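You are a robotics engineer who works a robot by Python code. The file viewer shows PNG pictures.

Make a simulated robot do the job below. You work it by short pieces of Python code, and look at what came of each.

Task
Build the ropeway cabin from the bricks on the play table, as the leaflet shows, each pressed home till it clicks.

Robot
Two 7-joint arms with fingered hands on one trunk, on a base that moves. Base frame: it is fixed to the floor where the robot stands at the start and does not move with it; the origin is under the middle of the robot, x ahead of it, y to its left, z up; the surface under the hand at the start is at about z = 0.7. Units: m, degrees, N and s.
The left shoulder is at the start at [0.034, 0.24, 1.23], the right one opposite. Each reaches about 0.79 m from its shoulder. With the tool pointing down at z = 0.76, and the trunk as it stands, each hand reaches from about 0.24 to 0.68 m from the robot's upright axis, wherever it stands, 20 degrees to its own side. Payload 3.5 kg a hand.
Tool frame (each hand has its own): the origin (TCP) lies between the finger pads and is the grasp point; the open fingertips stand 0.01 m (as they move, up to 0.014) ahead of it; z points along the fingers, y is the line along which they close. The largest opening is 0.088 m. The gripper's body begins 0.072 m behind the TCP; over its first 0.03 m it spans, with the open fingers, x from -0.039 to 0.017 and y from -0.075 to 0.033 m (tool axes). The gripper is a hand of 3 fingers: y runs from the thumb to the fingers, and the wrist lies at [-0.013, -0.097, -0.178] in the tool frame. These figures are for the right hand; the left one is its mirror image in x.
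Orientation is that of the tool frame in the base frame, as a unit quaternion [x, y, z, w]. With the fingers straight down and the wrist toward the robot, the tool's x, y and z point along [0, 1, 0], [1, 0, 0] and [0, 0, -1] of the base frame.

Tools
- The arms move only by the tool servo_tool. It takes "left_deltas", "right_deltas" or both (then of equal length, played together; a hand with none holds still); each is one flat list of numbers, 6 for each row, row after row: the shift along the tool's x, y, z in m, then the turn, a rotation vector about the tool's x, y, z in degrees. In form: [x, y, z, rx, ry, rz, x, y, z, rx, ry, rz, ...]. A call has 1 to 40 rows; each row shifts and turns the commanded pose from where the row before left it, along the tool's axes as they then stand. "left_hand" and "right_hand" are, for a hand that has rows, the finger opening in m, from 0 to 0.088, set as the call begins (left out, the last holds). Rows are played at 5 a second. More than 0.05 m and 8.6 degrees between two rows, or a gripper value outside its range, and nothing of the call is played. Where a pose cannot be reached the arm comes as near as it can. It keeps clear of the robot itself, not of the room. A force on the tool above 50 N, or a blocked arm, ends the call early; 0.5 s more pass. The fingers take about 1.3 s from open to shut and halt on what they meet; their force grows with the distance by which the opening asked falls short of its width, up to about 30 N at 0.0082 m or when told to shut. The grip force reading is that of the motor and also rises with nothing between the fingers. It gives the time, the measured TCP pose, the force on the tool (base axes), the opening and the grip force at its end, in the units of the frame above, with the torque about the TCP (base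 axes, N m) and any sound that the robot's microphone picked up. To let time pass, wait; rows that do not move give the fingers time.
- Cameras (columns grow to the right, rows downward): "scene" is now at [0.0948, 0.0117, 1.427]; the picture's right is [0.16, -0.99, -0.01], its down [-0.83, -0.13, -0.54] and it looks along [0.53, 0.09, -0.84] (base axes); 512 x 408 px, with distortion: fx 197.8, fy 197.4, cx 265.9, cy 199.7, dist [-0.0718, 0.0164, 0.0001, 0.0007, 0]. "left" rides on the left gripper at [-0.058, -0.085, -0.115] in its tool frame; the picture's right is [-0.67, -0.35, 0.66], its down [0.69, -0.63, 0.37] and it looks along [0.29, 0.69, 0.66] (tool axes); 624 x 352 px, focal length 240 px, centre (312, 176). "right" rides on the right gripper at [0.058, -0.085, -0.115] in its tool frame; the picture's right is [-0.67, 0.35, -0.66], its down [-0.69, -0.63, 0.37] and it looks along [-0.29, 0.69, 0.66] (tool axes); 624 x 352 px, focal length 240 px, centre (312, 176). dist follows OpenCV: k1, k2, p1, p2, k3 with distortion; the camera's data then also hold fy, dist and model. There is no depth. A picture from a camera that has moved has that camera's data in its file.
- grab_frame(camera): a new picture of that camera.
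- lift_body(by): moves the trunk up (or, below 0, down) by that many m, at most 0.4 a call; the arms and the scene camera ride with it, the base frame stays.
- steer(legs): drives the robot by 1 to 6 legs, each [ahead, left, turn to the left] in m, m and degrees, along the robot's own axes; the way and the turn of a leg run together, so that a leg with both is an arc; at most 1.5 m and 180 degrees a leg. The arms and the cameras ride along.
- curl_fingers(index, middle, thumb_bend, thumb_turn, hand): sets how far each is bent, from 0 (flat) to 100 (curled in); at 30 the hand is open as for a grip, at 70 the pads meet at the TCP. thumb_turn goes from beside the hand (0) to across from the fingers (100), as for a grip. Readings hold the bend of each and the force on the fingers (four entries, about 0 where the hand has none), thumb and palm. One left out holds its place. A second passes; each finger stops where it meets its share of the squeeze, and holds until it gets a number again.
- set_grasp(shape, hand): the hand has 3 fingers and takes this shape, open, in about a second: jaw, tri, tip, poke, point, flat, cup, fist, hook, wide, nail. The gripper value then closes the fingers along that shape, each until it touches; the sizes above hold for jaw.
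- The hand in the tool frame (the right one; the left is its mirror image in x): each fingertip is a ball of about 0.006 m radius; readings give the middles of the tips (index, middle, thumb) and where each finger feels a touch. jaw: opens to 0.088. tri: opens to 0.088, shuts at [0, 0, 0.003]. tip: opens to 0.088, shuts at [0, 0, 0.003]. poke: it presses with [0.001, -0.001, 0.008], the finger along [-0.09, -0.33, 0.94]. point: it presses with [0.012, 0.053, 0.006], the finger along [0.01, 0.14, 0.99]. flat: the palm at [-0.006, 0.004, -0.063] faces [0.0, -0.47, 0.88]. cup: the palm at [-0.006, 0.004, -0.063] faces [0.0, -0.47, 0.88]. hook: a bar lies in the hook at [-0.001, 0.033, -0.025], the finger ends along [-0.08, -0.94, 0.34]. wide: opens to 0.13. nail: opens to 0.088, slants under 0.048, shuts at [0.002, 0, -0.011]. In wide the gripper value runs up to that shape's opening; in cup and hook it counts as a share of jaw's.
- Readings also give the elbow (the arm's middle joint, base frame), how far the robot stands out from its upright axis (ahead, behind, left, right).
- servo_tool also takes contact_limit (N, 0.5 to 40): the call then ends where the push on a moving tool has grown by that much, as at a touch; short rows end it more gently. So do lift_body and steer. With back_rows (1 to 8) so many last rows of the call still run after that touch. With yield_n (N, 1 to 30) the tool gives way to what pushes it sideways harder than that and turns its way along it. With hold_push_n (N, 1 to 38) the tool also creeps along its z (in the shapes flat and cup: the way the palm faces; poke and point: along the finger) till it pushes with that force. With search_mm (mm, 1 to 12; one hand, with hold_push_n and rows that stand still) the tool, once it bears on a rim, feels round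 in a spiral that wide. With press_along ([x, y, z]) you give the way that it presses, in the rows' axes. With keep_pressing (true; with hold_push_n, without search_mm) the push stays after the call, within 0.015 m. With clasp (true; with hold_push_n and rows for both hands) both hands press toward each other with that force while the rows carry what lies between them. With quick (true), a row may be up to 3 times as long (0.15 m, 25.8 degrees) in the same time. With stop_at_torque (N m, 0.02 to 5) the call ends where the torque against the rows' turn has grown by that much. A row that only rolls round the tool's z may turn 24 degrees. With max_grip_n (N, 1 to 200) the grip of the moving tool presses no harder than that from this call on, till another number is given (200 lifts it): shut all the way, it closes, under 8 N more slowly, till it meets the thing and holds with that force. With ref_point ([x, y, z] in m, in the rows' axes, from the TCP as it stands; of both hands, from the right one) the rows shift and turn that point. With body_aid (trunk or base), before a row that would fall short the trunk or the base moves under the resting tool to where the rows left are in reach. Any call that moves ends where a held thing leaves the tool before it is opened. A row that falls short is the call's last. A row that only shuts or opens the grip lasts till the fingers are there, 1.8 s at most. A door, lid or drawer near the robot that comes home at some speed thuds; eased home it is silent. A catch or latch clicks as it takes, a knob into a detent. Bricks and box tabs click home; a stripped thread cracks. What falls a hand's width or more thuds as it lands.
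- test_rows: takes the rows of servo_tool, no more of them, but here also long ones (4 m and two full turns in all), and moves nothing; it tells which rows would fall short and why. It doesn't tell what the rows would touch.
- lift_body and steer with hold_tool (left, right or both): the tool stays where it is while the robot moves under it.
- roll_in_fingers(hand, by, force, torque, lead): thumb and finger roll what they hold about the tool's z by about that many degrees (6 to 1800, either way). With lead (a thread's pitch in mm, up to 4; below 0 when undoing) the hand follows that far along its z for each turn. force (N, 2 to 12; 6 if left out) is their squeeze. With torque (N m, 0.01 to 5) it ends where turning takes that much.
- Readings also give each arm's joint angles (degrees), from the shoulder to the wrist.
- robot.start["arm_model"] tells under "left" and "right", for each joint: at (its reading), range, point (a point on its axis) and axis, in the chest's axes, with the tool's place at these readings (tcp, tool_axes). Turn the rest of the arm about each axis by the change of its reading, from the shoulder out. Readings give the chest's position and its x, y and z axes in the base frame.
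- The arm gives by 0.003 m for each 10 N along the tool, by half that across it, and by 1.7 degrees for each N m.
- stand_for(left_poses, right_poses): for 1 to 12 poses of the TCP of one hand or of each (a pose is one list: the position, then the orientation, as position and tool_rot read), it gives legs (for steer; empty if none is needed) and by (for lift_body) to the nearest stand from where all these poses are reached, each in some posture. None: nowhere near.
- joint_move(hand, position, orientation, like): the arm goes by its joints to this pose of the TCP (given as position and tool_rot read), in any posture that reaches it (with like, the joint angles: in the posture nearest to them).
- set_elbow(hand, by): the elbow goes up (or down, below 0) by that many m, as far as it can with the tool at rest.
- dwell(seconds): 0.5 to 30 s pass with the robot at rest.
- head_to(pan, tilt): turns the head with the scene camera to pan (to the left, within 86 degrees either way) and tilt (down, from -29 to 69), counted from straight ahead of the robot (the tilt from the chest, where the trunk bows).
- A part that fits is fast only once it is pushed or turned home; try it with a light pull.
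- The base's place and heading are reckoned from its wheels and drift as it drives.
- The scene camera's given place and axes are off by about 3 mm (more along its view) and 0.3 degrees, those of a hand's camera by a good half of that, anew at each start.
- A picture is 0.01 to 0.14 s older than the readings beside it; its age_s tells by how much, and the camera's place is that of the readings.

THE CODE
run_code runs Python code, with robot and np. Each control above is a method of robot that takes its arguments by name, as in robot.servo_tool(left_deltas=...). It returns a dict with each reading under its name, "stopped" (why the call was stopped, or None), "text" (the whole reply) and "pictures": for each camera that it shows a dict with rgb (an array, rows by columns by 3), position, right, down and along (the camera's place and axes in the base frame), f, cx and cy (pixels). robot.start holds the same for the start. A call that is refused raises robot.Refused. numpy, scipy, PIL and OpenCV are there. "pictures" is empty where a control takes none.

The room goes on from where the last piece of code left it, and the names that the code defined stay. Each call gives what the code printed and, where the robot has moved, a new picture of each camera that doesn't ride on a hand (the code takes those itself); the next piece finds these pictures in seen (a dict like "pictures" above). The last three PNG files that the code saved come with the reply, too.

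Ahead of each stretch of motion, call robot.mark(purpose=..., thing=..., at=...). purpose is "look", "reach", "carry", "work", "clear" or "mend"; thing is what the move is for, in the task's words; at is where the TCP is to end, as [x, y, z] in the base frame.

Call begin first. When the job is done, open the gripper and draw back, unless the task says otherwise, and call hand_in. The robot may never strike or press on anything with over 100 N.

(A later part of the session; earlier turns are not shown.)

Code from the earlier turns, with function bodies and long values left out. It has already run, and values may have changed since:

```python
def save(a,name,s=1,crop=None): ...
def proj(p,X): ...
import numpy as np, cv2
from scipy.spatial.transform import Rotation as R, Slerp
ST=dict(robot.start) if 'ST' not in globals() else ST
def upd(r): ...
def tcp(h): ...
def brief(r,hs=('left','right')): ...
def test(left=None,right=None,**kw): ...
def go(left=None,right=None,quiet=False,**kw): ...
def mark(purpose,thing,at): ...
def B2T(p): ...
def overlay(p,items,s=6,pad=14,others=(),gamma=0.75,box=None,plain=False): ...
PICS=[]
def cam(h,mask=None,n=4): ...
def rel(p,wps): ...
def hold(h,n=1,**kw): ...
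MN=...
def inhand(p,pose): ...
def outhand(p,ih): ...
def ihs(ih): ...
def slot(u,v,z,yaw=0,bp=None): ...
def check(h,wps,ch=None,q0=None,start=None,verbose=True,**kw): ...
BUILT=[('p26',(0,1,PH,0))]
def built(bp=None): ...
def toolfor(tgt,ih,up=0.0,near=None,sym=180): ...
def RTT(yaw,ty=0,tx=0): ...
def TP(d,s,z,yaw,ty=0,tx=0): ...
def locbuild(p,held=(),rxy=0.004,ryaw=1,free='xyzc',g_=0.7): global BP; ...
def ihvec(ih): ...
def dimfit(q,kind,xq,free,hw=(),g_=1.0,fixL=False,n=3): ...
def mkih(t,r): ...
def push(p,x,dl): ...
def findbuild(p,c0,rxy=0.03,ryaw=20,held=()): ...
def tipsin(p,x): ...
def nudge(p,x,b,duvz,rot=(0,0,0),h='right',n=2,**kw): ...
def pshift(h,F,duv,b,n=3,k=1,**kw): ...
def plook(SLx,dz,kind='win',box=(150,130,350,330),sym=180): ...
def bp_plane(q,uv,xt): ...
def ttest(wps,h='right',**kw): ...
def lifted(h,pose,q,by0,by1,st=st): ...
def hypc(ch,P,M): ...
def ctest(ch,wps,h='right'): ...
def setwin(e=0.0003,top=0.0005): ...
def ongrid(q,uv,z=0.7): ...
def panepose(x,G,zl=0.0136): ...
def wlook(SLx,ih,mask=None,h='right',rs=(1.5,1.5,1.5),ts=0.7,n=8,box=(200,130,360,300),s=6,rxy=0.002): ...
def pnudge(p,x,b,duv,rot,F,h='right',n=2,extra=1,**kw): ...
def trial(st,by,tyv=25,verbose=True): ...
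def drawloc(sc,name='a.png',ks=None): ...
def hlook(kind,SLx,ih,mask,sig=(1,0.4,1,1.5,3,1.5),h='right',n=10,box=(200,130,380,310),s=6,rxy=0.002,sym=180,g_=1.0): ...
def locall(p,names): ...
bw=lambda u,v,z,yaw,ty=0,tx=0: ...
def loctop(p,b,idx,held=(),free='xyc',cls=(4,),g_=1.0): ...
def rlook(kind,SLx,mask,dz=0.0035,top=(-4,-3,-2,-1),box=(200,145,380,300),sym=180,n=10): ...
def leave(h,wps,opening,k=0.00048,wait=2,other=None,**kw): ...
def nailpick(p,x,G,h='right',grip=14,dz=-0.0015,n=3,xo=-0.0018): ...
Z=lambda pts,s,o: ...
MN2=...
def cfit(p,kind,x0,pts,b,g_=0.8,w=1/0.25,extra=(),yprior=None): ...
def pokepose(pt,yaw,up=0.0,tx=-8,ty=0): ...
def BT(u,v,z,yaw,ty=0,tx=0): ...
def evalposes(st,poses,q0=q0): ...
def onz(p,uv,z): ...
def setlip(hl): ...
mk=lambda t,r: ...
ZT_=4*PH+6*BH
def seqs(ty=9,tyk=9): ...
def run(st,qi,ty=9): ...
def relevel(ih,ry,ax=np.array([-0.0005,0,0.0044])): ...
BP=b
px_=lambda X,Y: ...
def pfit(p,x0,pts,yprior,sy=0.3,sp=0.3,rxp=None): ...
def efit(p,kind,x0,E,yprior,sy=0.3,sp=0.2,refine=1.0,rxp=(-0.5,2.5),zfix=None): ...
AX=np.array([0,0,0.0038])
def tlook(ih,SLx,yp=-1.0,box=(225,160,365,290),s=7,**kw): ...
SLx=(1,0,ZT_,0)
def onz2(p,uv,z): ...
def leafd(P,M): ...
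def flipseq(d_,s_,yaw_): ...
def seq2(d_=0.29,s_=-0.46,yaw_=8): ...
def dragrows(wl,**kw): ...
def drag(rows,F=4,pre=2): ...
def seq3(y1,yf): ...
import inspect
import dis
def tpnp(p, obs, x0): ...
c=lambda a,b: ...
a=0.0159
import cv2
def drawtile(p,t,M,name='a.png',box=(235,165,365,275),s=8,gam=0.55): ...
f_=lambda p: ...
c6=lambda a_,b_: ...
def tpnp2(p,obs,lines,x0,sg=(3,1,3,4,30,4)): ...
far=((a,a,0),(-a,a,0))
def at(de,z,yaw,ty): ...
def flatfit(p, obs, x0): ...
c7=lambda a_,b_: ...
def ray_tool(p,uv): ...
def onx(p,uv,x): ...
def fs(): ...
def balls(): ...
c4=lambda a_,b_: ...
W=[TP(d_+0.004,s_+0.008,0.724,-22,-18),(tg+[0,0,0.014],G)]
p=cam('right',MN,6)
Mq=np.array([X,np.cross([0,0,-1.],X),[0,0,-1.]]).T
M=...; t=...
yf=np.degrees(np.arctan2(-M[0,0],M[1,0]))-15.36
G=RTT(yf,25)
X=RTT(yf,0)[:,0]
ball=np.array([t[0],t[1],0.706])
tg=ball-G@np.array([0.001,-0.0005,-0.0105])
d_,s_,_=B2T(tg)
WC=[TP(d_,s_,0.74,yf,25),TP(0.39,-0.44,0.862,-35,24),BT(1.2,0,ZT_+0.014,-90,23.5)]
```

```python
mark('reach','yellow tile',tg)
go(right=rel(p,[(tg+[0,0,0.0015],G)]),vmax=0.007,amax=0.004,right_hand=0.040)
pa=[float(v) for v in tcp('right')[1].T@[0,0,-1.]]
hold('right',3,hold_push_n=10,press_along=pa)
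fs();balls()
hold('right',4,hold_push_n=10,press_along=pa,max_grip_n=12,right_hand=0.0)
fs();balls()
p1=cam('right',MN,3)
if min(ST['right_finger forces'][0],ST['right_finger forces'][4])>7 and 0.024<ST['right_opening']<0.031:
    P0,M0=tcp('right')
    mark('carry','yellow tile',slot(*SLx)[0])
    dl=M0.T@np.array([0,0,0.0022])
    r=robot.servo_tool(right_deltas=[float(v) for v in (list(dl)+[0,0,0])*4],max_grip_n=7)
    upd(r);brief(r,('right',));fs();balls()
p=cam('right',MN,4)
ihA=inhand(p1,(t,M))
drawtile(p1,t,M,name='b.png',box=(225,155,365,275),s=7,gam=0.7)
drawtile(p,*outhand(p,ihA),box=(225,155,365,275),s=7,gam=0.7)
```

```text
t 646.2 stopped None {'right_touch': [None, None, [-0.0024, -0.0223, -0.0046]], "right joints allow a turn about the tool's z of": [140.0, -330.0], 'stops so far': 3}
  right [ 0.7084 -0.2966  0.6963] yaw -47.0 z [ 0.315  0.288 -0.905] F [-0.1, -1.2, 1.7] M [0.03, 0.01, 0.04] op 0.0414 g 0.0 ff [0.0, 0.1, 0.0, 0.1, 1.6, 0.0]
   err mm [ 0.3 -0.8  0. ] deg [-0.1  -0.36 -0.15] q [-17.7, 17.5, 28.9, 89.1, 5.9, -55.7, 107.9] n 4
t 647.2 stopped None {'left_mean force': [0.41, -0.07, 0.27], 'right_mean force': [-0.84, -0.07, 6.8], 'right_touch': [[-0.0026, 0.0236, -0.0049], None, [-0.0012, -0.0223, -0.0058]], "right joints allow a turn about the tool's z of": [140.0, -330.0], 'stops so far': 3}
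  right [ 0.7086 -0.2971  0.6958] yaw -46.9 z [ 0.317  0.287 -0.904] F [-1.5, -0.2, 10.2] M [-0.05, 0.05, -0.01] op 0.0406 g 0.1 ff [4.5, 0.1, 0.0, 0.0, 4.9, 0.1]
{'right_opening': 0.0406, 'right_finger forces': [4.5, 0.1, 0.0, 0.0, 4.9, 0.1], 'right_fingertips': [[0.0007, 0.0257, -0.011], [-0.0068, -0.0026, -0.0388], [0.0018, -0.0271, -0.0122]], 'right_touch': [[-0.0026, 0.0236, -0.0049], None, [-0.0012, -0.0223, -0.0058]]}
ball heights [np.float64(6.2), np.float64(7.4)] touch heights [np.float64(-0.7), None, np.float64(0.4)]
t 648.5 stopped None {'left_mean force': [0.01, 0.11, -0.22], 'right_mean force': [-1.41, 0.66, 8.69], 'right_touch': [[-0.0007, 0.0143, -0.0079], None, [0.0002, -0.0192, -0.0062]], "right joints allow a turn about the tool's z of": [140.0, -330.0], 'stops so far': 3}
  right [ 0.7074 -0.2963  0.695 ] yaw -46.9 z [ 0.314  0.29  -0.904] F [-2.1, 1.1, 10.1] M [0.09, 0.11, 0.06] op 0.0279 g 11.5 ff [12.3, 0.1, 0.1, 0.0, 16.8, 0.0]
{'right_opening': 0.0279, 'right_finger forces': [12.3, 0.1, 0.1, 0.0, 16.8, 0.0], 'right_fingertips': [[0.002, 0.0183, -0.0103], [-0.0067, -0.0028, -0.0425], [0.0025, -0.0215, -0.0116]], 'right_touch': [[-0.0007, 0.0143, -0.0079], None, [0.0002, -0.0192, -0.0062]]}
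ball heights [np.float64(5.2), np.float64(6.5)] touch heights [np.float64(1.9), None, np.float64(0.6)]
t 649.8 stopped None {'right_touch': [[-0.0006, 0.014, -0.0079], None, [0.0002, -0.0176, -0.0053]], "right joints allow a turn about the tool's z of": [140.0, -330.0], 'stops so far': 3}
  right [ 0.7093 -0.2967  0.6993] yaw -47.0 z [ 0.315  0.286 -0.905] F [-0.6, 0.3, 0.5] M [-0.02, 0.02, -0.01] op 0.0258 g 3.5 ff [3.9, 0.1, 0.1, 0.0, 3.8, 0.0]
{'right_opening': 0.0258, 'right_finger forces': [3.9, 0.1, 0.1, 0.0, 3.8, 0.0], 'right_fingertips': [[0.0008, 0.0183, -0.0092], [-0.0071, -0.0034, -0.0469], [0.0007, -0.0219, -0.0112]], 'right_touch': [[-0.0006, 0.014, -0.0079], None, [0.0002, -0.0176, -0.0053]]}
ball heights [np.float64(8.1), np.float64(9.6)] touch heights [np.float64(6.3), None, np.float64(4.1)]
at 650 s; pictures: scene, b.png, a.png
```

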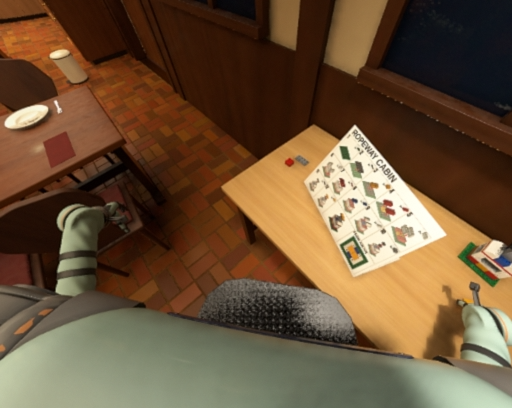

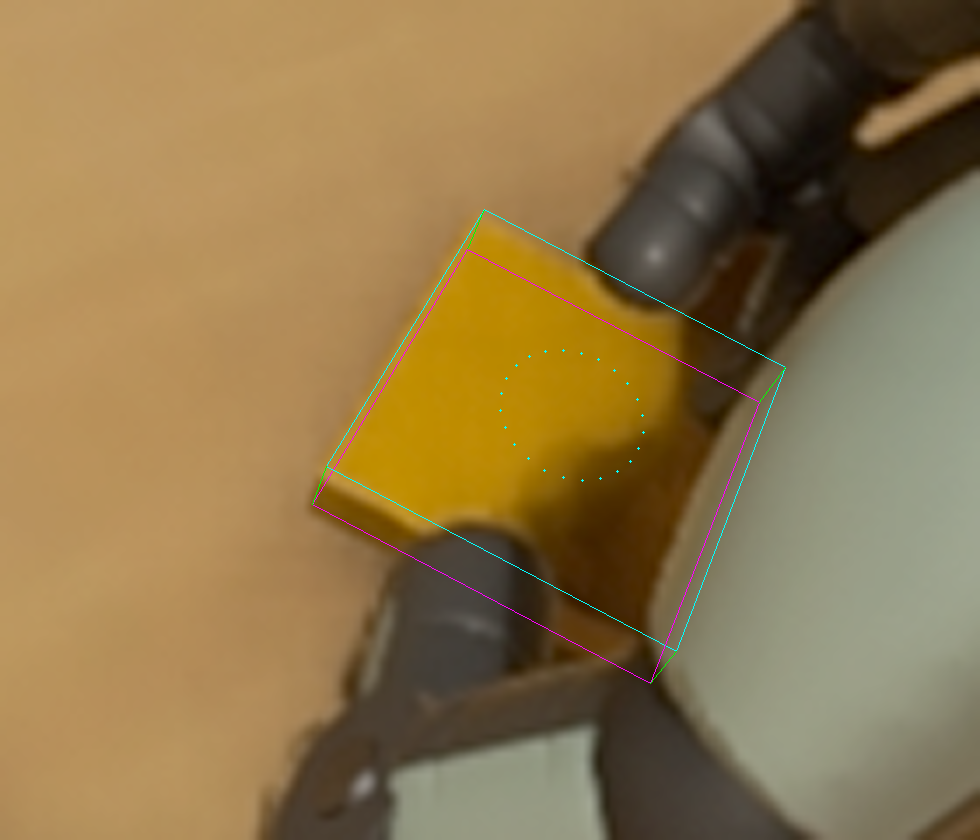

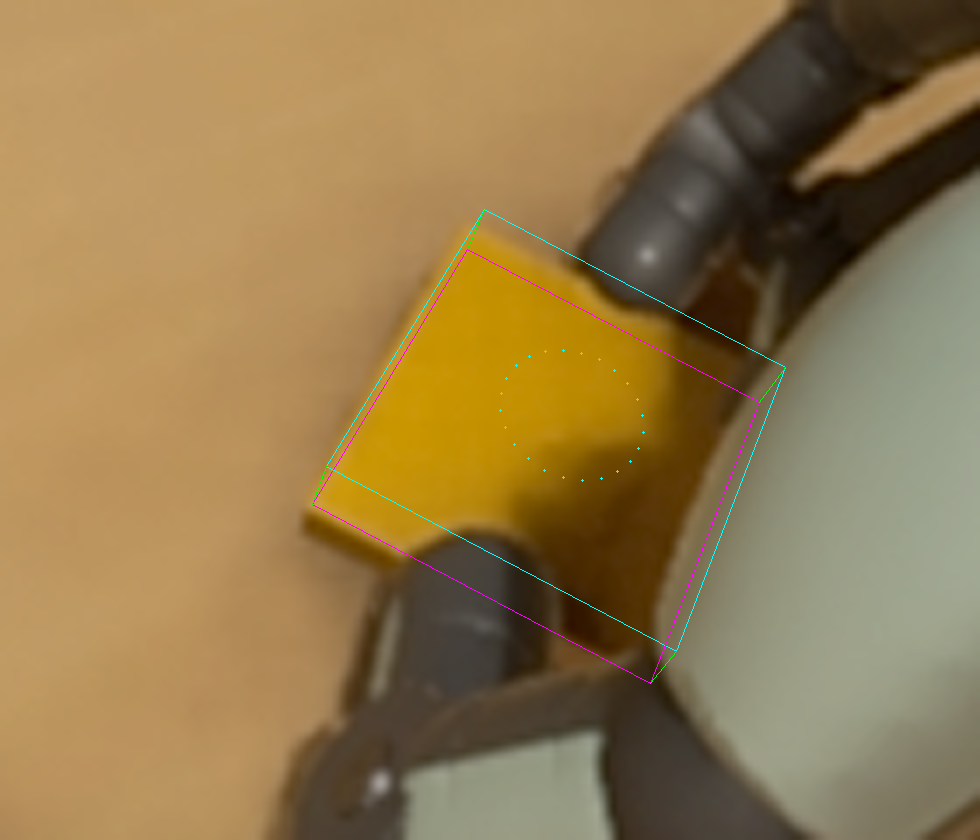

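```python
P0,M0=tcp('right')
dl=M0.T@np.array([0,0,0.0025])
r=robot.servo_tool(right_deltas=[float(v) for v in (list(dl)+[0,0,0])*3+[0]*6])
upd(r);brief(r,('right',));fs();balls()
p=cam('right',MN,6)
drawtile(p,*outhand(p,ihA),box=(225,155,365,275),s=7,gam=0.7)
```

```text
t 650.9 stopped None {'right_touch': [[0.0005, 0.0138, -0.008], None, [-0.0013, -0.0184, -0.0048]], "right joints allow a turn about the tool's z of": [140.0, -330.0], 'stops so far': 3}
  right [ 0.7067 -0.2966  0.7073] yaw -47.0 z [ 0.315  0.286 -0.905] F [0.3, -0.3, 0.8] M [-0.01, -0.01, -0.04] op 0.0257 g 3.0 ff [3.8, 0.0, 0.1, 0.1, 3.9, 0.0]
{'right_opening': 0.0257, 'right_finger forces': [3.8, 0.0, 0.1, 0.1, 3.9, 0.0], 'right_fingertips': [[0.0011, 0.0179, -0.0095], [-0.0074, -0.003, -0.0465], [0.0007, -0.0219, -0.0112]], 'right_touch': [[0.0005, 0.0138, -0.008], None, [-0.0013, -0.0184, -0.0048]]}
ball heights [np.float64(16.5), np.float64(17.6)] touch heights [np.float64(14.8), None, np.float64(11.0)]
at 651 s; pictures: scene, a.png
```

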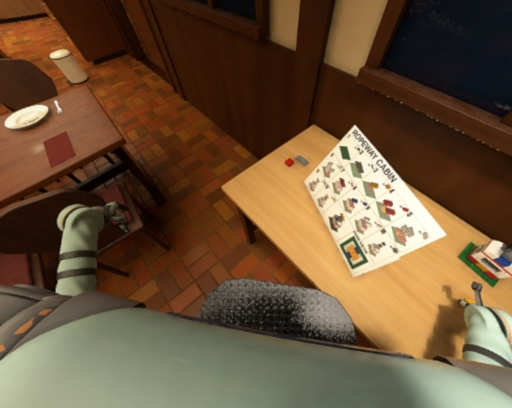

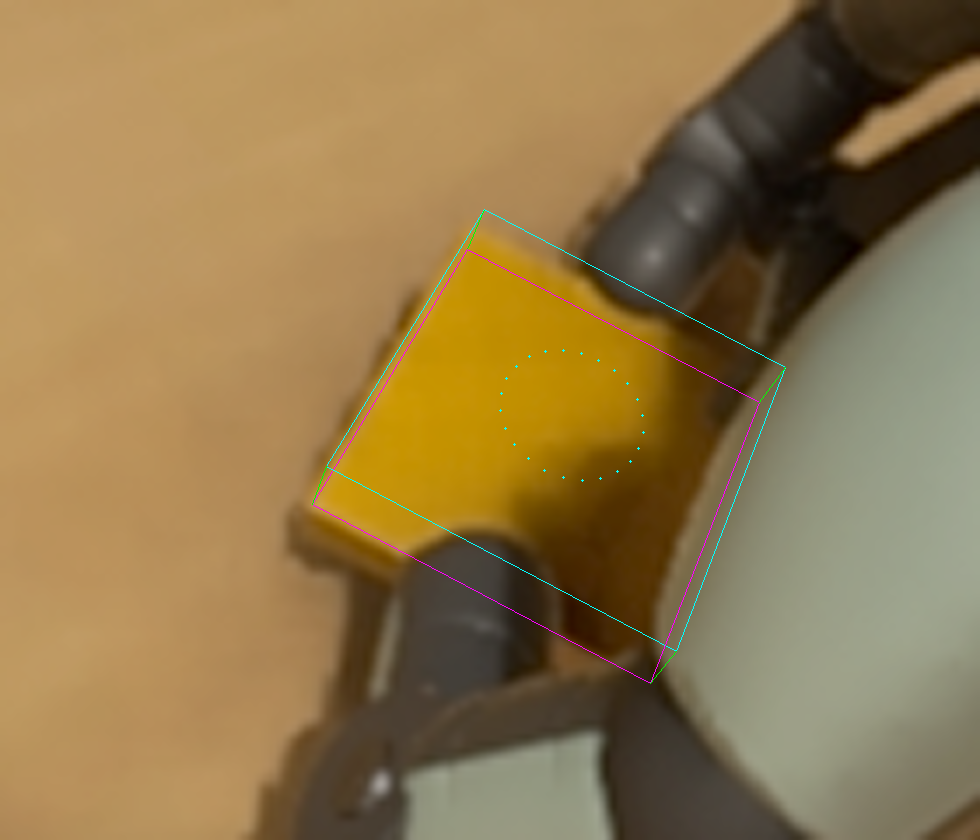

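```python
save(np.clip((p['rgb']/255.)**0.5*255,0,255).astype(np.uint8),'b.png',7,(225,155,365,275))
t4,M4=tpnp2(p,[((a,a,0),c7(474,229)),((a,-a,0),c7(312,505)),((a,-a,0.0064),c7(303,537))],[(*far,c7(560,275)),(*far,c7(720,355)),((a,-a,0),(-a,-a,0),c7(400,555)),((a,-a,0),(-a,-a,0),c7(590,648))],np.array([-0.5,-1,-7.3,-5,-26,0.]),sg=(2,0.5,1.2,3,3,3))
drawtile(p,t4,M4,box=(225,155,365,275),s=7,gam=0.5)
# as an upright part: origin at the bottom, local x = tool x
up4=(t4+M4[:,2]*0.0064, M4@np.diag([1,-1,-1.]))
ih=inhand(p,up4); print(ihs(ih)); v_,F_=ihvec(ih); print(v_,F_, AX)
```

```text
[ -0.   -1.   -7.1  -5.1 -26.4  -1.5] [-0.3  0.5 -0.2  0.6 -0.1  0.1 -0.4 -0.1 -1.2  0.6  0.2 -0.1  0.1 -0.
 -0.1 -0.5]
tilt 1.2979008975920843 low 0.7061389567452875
inhand [-2.9 -0.4 -1.4] rot [ -5.1 -26.4  -1.5]
[ -2.87100511  -0.43486262  -1.43941919  -5.12928231 -26.37272516
  -1.53866594] [[ 1.  0.  0.]
 [ 0. -1.  0.]
 [ 0.  0. -1.]] [0.     0.     0.0038]
at 651 s; pictures: b.png, a.png
```

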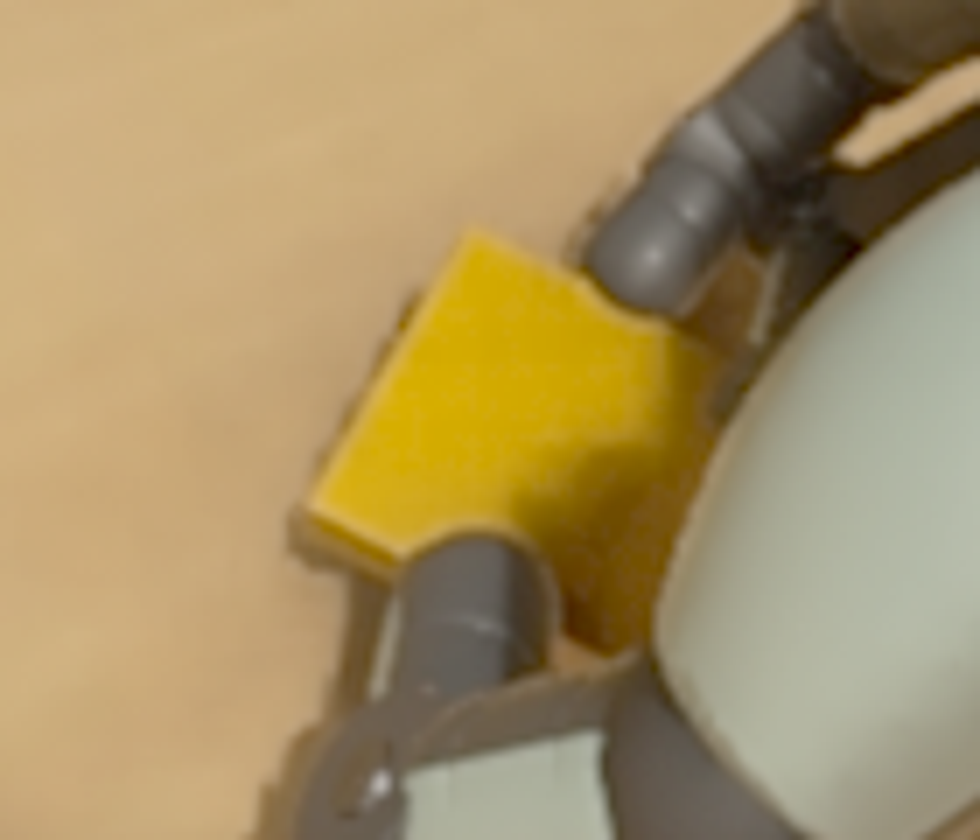

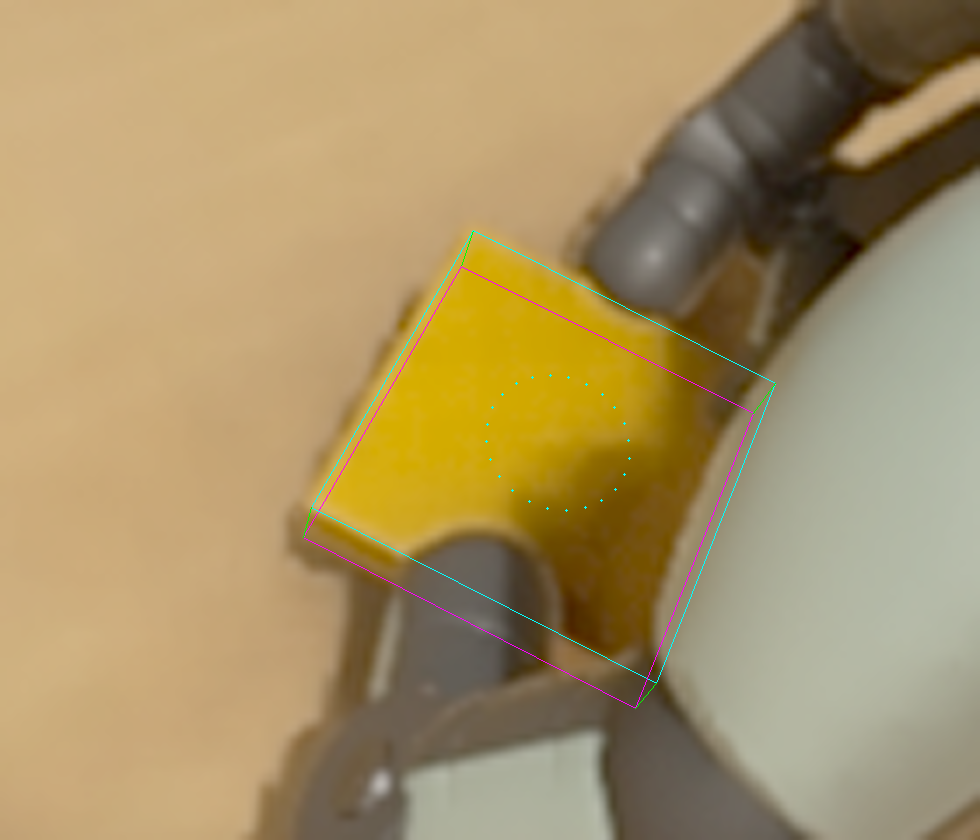

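```python
P0,M0=tcp('right'); d_,s_,_=B2T(P0)
ihm=mk((-2.9,-0.5,-1.4),(-3.0,-25,-1.0))
print(ihs(ihm))
H=toolfor(slot(1.12,0,ZT_,0),ihm,up=0.014,near=BT(1,0,ZT_,-90,23.5)[1],sym=90)
print(H, BT(1.12,0,ZT_+0.014,-90,25))
ang=np.degrees(np.linalg.norm(R.from_matrix(H[1].T@BT(1,0,ZT_,-90,25)[1]).as_rotvec())); print(ang)
assert ang<6
WC=[TP(d_,s_,0.75,yf+6,25),TP(0.39,-0.44,0.864,-32,25),H]
check('right',WC)
mark('carry','yellow tile',H[0])
go(right=WC,vmax=0.03,amax=0.008)
fs()
p=cam('right',MN2,8)
save(p['rgb'],'b.png',2)
drawtile(p,*outhand(p,inhand(PICS[-2],(t4,M4))),box=(225,155,365,275),s=7,gam=0.6)
```

```text
inhand [-2.9 -0.5 -1.4] rot [ -3. -25.  -1.]
(array([ 0.86514028, -0.21173125,  0.85472947]), array([[-0.09431167,  0.99014481, -0.1035305 ],
       [ 0.90169971,  0.12903527,  0.4126591 ],
       [ 0.42195135, -0.05443485, -0.90498282]])) (array([ 0.86506366, -0.21498842,  0.8548    ]), array([[-0.1192378 ,  0.99130763, -0.0556015 ],
       [ 0.89842983,  0.13156436,  0.41894471],
       [ 0.42261826,  0.        , -0.90630779]]))
3.1233492143470656
check right ikerr 0.0002 {'leaf': (0.148, 'cam'), 'table': (0.065, 'wr'), 'sill': (0.09, 'wr'), 'wall': (0.1, 'palm')} q [ -0.  61.  17.  59.  91. -54.  27.] elbow [ 0.1  -0.5   1.06]
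t 654.5 stopped None {'right_touch': [[-0.0024, 0.0143, -0.0059], None, [-0.0006, -0.0171, -0.0062]], "right joints allow a turn about the tool's z of": [90.0, -30.0], 'stops so far': 3}
  right [ 0.8676 -0.2125  0.8539] yaw 7.5 z [-0.109  0.418 -0.902] F [0.8, 0.5, 0.2] M [-0.01, 0.02, -0.02] op 0.0255 g 3.1 ff [2.5, 0.0, 0.0, 0.0, 3.0, 0.0]
   err mm [ 2.5 -0.8 -0.8] deg [0.32 0.31 0.05] q [0.5, 59.4, 19.5, 58.2, 90.4, -56.0, 26.4] n 13
{'right_opening': 0.0255, 'right_finger forces': [2.5, 0.0, 0.0, 0.0, 3.0, 0.0], 'right_fingertips': [[0.0013, 0.0171, -0.0097], [-0.0074, -0.003, -0.0465], [0.0017, -0.0208, -0.0119]], 'right_touch': [[-0.0024, 0.0143, -0.0059], None, [-0.0006, -0.0171, -0.0062]]}
at 654 s; pictures: scene, b.png, a.png
```

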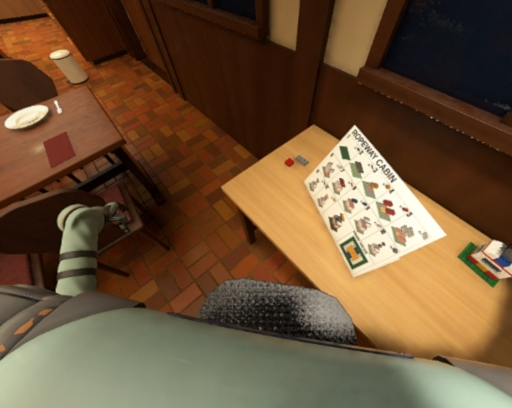

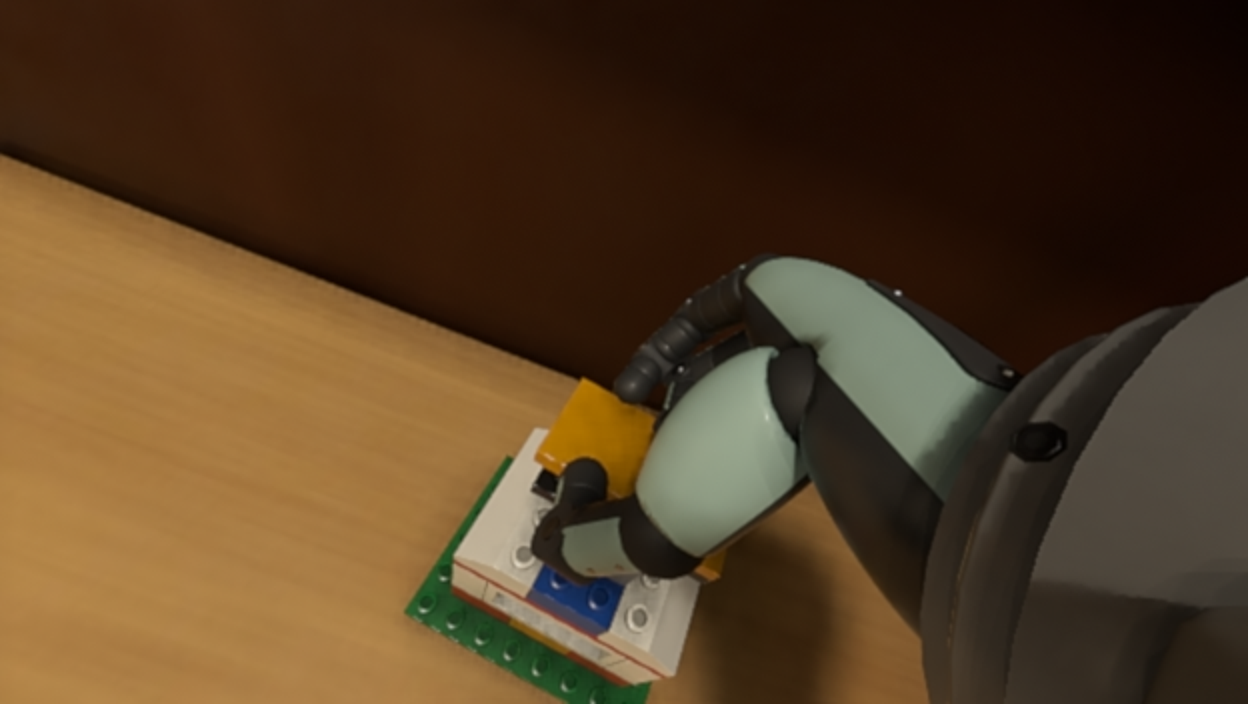

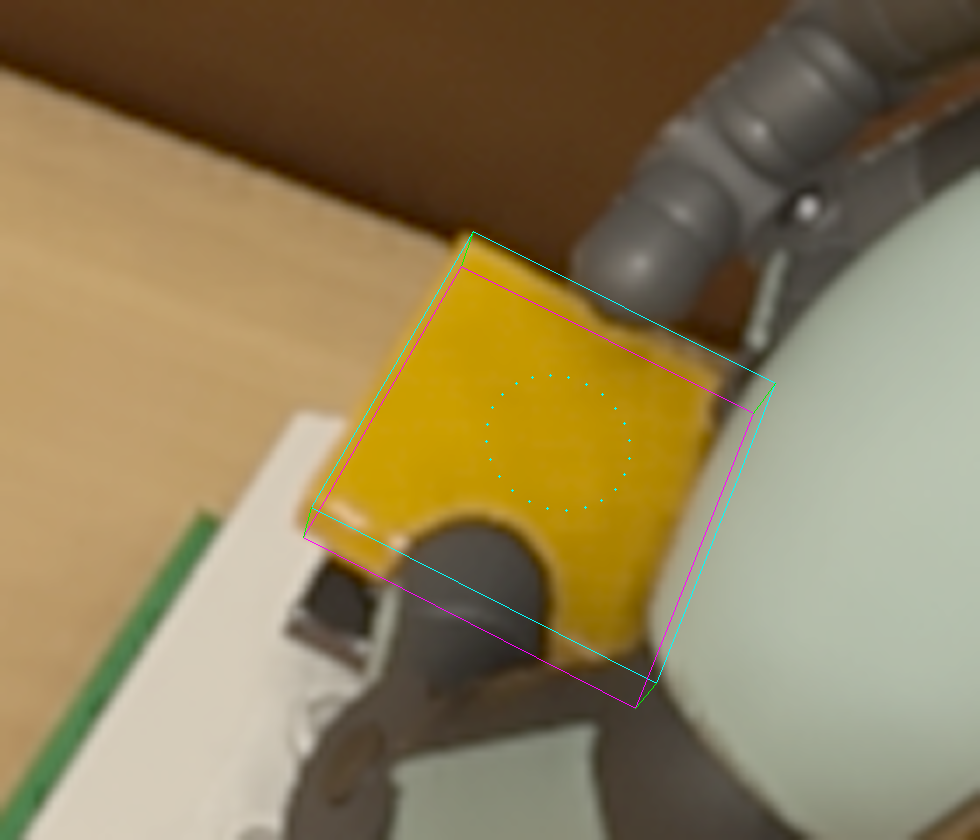

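```python
ih=mk((-2.9,-1,-1),(-1.5,-26,0))
print(SLx, len(BUILT), BUILT[-3:])
b=findbuild(p,BP,0.006,2,held=[('tile',*outhand(p,ih))]) if False else None
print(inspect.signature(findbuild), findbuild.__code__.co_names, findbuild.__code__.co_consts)
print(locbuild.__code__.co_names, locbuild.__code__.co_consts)
import io,contextlib
buf=io.StringIO()
with contextlib.redirect_stdout(buf): dis.dis(tlook)
s_=buf.getvalue(); print(s_[:2200]); print('...'); print(s_[-900:])
```

```text
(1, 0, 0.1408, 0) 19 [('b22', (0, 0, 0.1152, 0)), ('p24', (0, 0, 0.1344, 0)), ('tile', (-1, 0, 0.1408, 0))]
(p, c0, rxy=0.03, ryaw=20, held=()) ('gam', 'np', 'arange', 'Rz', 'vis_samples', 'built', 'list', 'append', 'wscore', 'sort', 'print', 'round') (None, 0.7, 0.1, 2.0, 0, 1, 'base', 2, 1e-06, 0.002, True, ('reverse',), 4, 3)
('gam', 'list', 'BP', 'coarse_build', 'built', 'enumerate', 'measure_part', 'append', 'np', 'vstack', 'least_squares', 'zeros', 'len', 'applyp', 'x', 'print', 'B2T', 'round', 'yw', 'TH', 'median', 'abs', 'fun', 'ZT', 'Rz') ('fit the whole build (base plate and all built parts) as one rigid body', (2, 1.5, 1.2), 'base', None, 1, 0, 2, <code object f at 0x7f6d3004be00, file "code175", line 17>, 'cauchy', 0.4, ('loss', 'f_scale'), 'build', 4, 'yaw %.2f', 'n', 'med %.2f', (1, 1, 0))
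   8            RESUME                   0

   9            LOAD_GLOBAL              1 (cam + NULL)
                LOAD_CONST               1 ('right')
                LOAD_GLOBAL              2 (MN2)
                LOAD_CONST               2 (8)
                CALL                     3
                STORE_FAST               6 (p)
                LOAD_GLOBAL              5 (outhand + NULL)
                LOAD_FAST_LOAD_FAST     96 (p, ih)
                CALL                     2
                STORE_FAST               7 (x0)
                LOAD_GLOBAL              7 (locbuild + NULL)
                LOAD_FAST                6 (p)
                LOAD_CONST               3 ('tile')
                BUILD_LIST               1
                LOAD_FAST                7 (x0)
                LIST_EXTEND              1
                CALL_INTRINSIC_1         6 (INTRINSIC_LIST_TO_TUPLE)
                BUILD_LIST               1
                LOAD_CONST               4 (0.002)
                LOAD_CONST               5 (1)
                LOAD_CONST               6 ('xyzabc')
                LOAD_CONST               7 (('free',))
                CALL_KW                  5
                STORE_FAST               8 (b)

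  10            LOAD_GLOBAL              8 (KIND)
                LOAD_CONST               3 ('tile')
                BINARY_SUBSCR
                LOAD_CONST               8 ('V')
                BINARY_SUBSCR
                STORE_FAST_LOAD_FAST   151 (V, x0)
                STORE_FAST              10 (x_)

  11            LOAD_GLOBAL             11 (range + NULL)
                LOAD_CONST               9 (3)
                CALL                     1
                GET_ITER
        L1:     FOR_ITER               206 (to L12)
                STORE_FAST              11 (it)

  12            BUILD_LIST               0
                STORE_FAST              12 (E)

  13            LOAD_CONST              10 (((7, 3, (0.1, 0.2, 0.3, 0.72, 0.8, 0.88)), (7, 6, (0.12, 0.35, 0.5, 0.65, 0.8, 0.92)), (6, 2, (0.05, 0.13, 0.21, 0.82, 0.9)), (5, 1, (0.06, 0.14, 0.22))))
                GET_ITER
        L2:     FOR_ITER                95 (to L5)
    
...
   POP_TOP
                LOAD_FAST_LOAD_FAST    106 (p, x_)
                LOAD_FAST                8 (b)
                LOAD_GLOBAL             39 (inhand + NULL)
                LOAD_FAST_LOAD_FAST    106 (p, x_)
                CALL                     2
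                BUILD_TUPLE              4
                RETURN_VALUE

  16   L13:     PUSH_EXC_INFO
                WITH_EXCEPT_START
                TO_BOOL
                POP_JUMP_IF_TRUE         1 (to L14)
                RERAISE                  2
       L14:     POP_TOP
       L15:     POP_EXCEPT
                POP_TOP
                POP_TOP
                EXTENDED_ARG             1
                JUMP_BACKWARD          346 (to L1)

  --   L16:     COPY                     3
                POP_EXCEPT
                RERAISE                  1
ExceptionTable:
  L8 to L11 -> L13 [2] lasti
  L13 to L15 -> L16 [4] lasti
at 654 s; pictures: none, as the robot has not moved
```

```python
b=findbuild(p,BP,0.006,2,held=[('tile',*outhand(p,ih))])
BP=b
p,x,b,ih=tlook(ih,SLx)
save(overlay(p,built(b),s=4,box=(190,170,380,352),gamma=0.7),'b.png')
```

```text
[[ 0.635  0.     0.     0.   ]
 [ 0.615  0.     0.    -2.   ]
 [ 0.564  0.     0.002  0.   ]
 [ 0.537  0.    -0.002 -2.   ]]
coarse build 0.64 [ 0.  0. -1.]
build [ 0.4793 -0.4542  0.7028] yaw 81.55 n 1332 med 0.32
res [-0.3 -0.3  0.1  0.9 -0.1 -0.2  0.3 -0.1 -0.  -1.5  0.1  0.7  0.2  0.7
 -0.4  0.9 -3.1 -3.   0.5  0.5 -0.  -0.4]
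inhand [-2.4 -1.  -0.1] rot [ -1.6 -23.7   0.4] OFF u,v,z mm [ 1.73  1.12 10.09]  rot about u,v,z [ 1.83  1.76 -0.26]
tips [[-0.2, -18.4, 9.9], [-23.2, 0.7, 40.6], [-1.2, 19.5, 13.0]] touch [[-2.1, -15.5, 5.0], None, [-1.0, 15.9, 6.8]]
at 654 s; pictures: a.png, b.png
```

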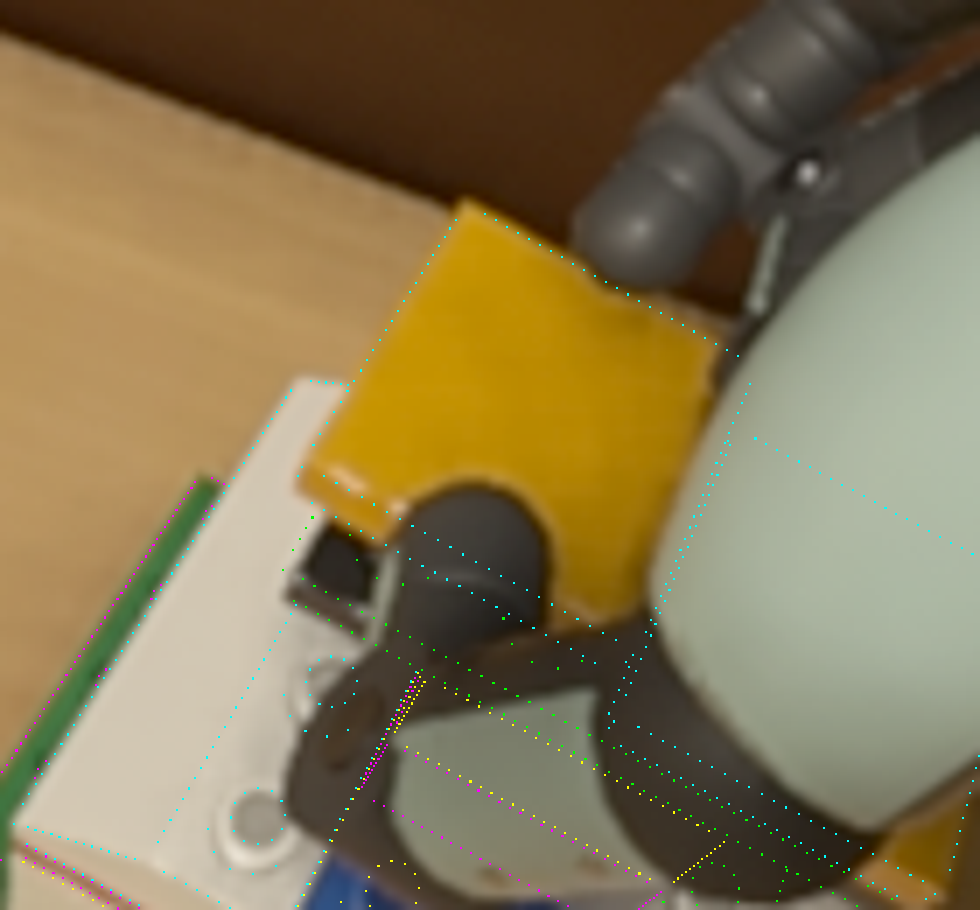

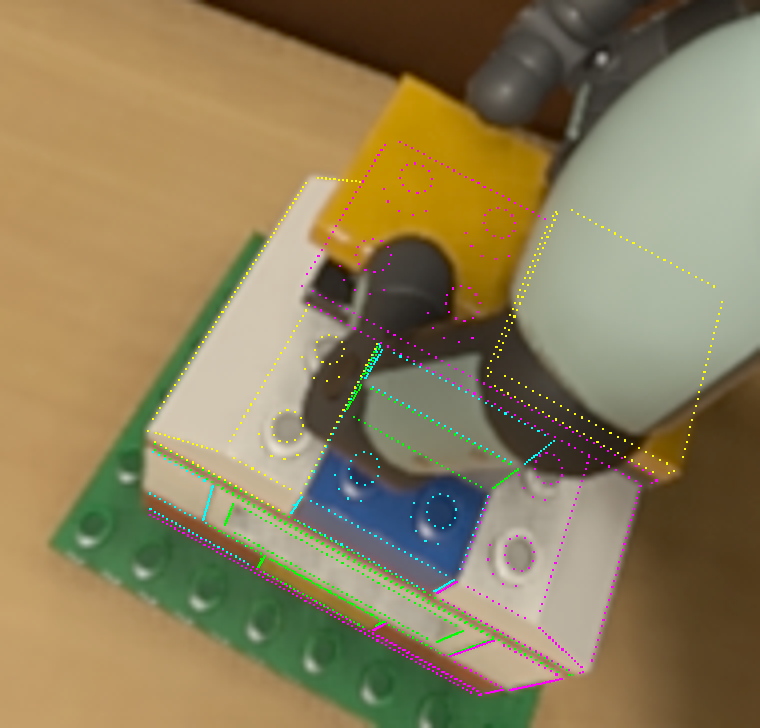

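```python
def crop(p,box,s,gam=0.7):
    im=np.clip((p['rgb']/255.)**gam*255,0,255).astype(np.uint8)[box[1]:box[3],box[0]:box[2]]
    return cv2.resize(im,None,fx=s,fy=s,interpolation=cv2.INTER_CUBIC).copy()
def drawbox(im,p,pose,hx,hy,z0,z1,box,s,col):
    def q(X):
        u=proj(p,np.array([pose[0]+pose[1]@np.array(X)]))[0]
        return (int(round((u[0]+0.5-box[0])*s)),int(round((u[1]+0.5-box[1])*s)))
    C=[(hx,hy),(hx,-hy),(-hx,-hy),(-hx,hy)]
    for i in range(4):
        A,B_=C[i],C[(i+1)%4]
        for z in (z0,z1): cv2.line(im,q((*A,z)),q((*B_,z)),col,1)
        cv2.line(im,q((*A,z0)),q((*A,z1)),col,1)
Kp=slot(0,0,0.1344,0,bp=b); T1=slot(-1,0,ZT_,0,bp=b)
outs=[]
for box in ((255,220,295,260),(335,265,375,305)):
    im=crop(p,box,14); im2=im.copy()
    drawbox(im2,p,Kp,0.0319,0.0159,0,0.0064,box,14,(0,255,0))
    drawbox(im2,p,T1,0.0159,0.0159,0,0.0064,box,14,(0,255,255))
    drawbox(im2,p,x,0.0159,0.0159,0,0.0064,box,14,(255,0,255))
    outs.append(np.hstack([im,im2]))
save(np.vstack(outs),'a.png')
```

```text
at 654 s; pictures: a.png
```

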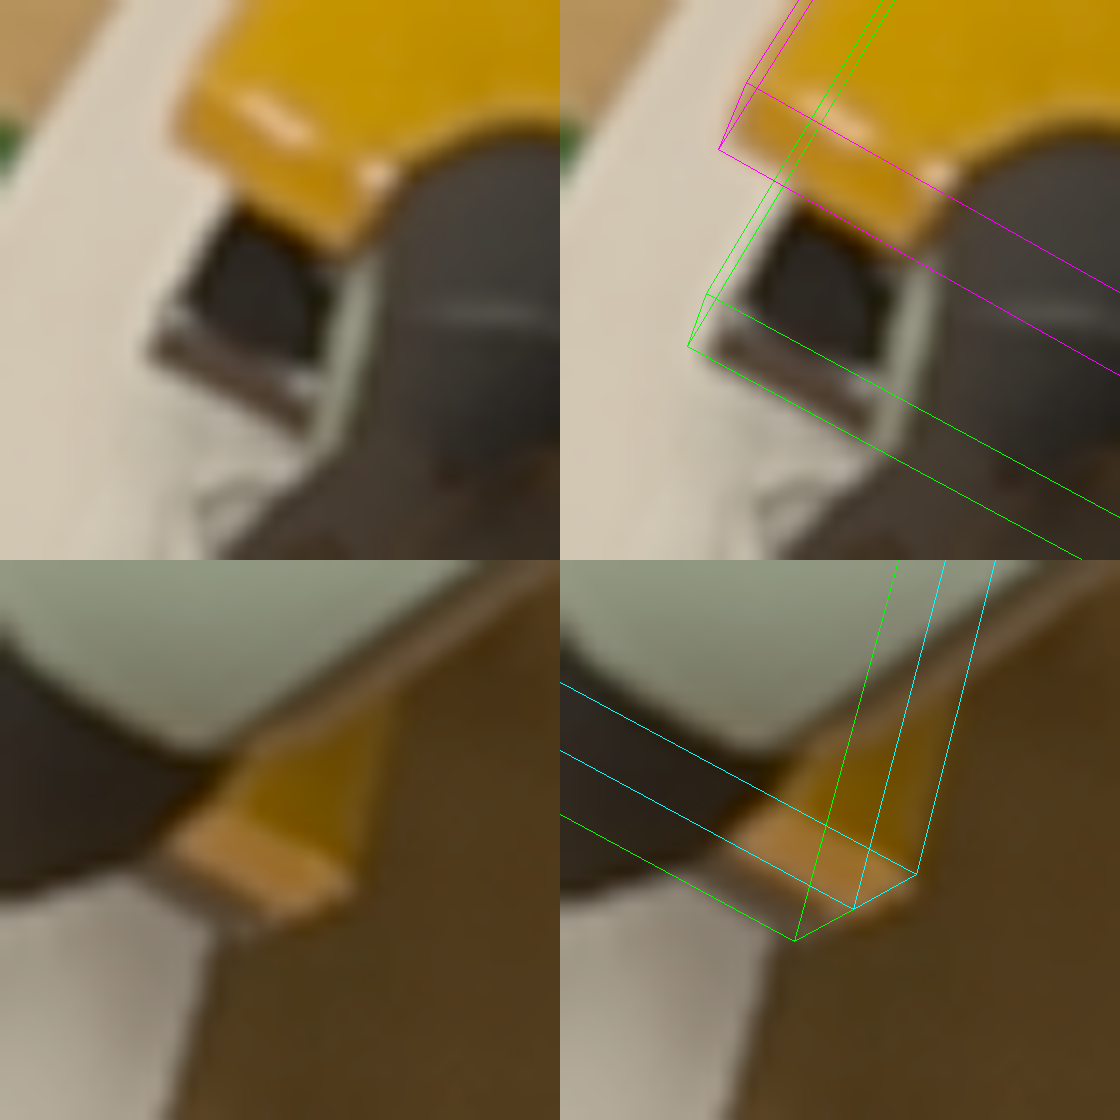

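```python
ihu=mk((-2.5,-1.0,-0.3),(-2.2,-24.4,0.3))
tgt=slot(1+0.35/16,-0.2/16,ZT_,0,bp=b)
Hn=toolfor(tgt,ihu,up=0.0050,near=p['M'],sym=90)
print((b[1].T@(Hn[0]-p['tcp'])*1000).round(2), R.from_matrix(p['M'].T@Hn[1]).as_rotvec(degrees=True).round(2))
mark('carry','yellow tile',slot(*SLx)[0])
go(right=rel(p,[Hn]),n=3)
fs()
BP=b
p,x,b,ih=tlook(ih,SLx)
```

```text
[-1.23  1.38 -5.3 ] [-0.97 -1.09 -0.75]
t 655.3 stopped None {'right_touch': [[-0.0015, 0.0151, -0.0055], None, [0.0, -0.0174, -0.006]], "right joints allow a turn about the tool's z of": [90.0, -40.0], 'stops so far': 3}
  right [ 0.8666 -0.2132  0.8477] yaw 7.7 z [-0.09   0.397 -0.913] F [0.7, 0.0, -0.2] M [0.03, 0.01, -0.01] op 0.0255 g 3.2 ff [2.5, 0.0, 0.1, 0.0, 3.0, 0.0]
   err mm [ 0.2  0.7 -0.9] deg [-0.33  0.03 -0.06] q [-0.5, 58.9, 19.4, 59.5, 88.4, -54.2, 26.0] n 3
{'right_opening': 0.0255, 'right_finger forces': [2.5, 0.0, 0.1, 0.0, 3.0, 0.0], 'right_fingertips': [[0.0013, 0.0171, -0.0097], [-0.0074, -0.003, -0.0465], [0.0017, -0.0208, -0.0119]], 'right_touch': [[-0.0015, 0.0151, -0.0055], None, [0.0, -0.0174, -0.006]]}
coarse build 0.65 [0.    0.001 0.   ]
build [ 0.4798 -0.453   0.7007] yaw 81.51 n 1327 med 0.30
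res [-0.2 -0.3 -0.8  1.  -0.  -0.1  0.   0.  -0.  -1.  -0.   1.  -0.5  0.5
 -0.5  0.7 -1.8  0.6  0.5  0.5 -0.7 -0.5]
inhand [-2.4 -1.2 -0.3] rot [ -1.7 -23.6   0.4] OFF u,v,z mm [-0.54 -1.07  6.21]  rot about u,v,z [0.54 0.6  0.09]
tips [[-0.2, -18.6, 9.6], [-23.1, 0.4, 40.4], [-1.2, 19.2, 12.8]] touch [[-1.1, -16.5, 4.7], None, [-0.3, 16.0, 6.6]]
at 655 s; pictures: scene, a.png
```

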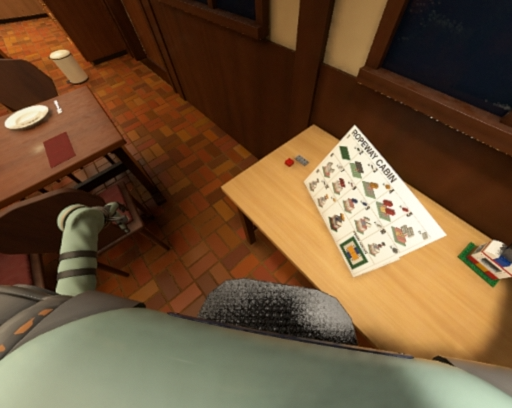

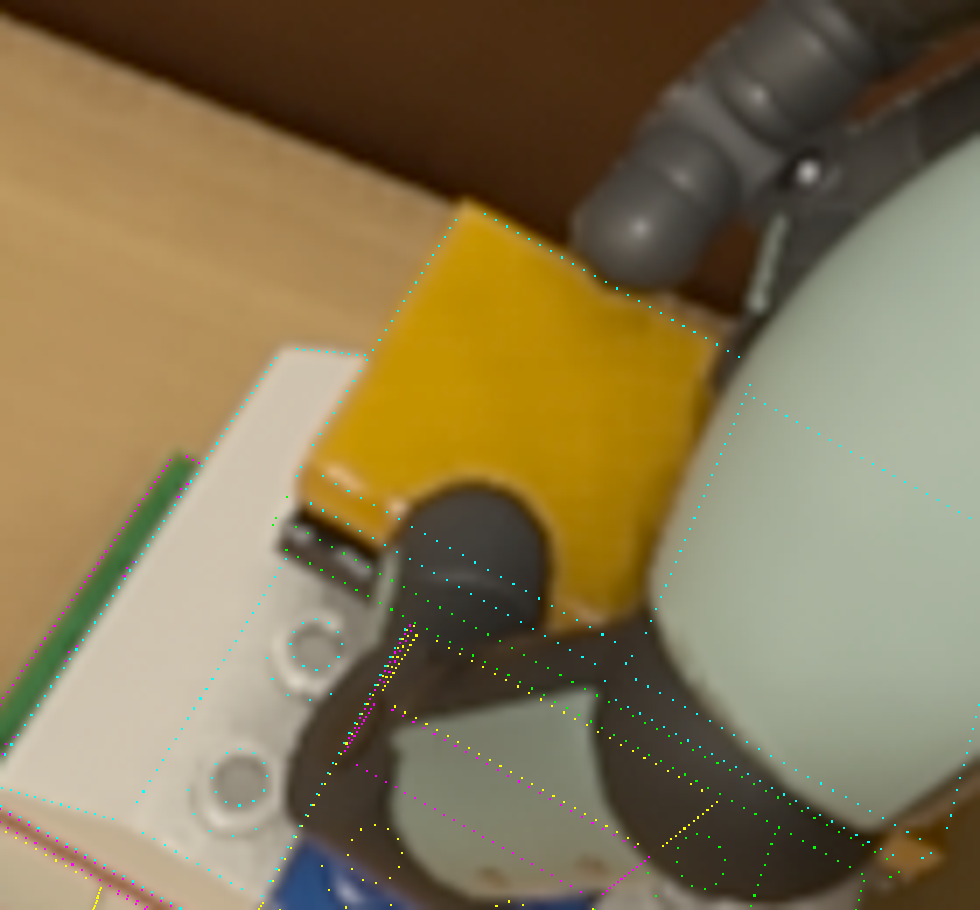

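```python
Kp=slot(0,0,0.1344,0,bp=b); T1=slot(-1,0,ZT_,0,bp=b)
outs=[]
for box in ((255,215,295,255),(335,260,375,300)):
    im=crop(p,box,14,1.0); im2=im.copy()
    drawbox(im2,p,Kp,0.0319,0.0159,0,0.0064,box,14,(0,255,0))
    drawbox(im2,p,T1,0.0159,0.0159,0,0.0064,box,14,(0,255,255))
    drawbox(im2,p,x,0.0159,0.0159,0,0.0064,box,14,(255,0,255))
    outs.append(np.hstack([im,im2]))
save(np.vstack(outs),'a.png')
# edge profiles in linear light across the left faces of K and of the tile
from scipy.ndimage import map_coordinates
lin=(p['rgb']/255.)**2.2
def prof(pose,X,dirn,ch):
    ds=np.arange(-4,4.01,0.25)/1000
    U=proj(p,np.array([pose[0]+pose[1]@(np.array(X)+np.array(dirn)*d) for d in ds]))
    v=map_coordinates(lin[...,ch],[U[:,1],U[:,0]],order=3)
    lo,hi=v[:6].mean(),v[-6:].mean(); f=(v-lo)/(hi-lo)
    return ds[0]*1000+(1-f).sum()*0.25-0.125, v
for X in ((0.0319,0.0159,0.002),(0.0319,0.0159,0.004),(0.0319,0.0149,0.0064),(0.0319,0.0135,0.0064)):
    print('K left',X,round(prof(Kp,X,(1,0,0),2)[0],2))
for X in ((0.0159,0.0159,0.003),(0.0159,0.013,0.0064),(0.0159,0.009,0.0064),(0.0159,0.005,0.0064)):
    print('tile left',X,round(prof(x,X,(1,0,0),2)[0],2))
for u_ in (0.030,0.028,0.026):
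    print('K front bottom',round(prof(Kp,(u_,0.0159,0),(0,0,-1),2)[0],2))
```

```text
K left (0.0319, 0.0159, 0.002) -1.04
K left (0.0319, 0.0159, 0.004) -1.0
K left (0.0319, 0.0149, 0.0064) -1.23
K left (0.0319, 0.0135, 0.0064) -0.46
tile left (0.0159, 0.0159, 0.003) -0.07
tile left (0.0159, 0.013, 0.0064) 0.16
tile left (0.0159, 0.009, 0.0064) 0.12
tile left (0.0159, 0.005, 0.0064) -3.95
K front bottom 1.51
K front bottom 1.45
K front bottom 1.51
at 655 s; pictures: a.png
```

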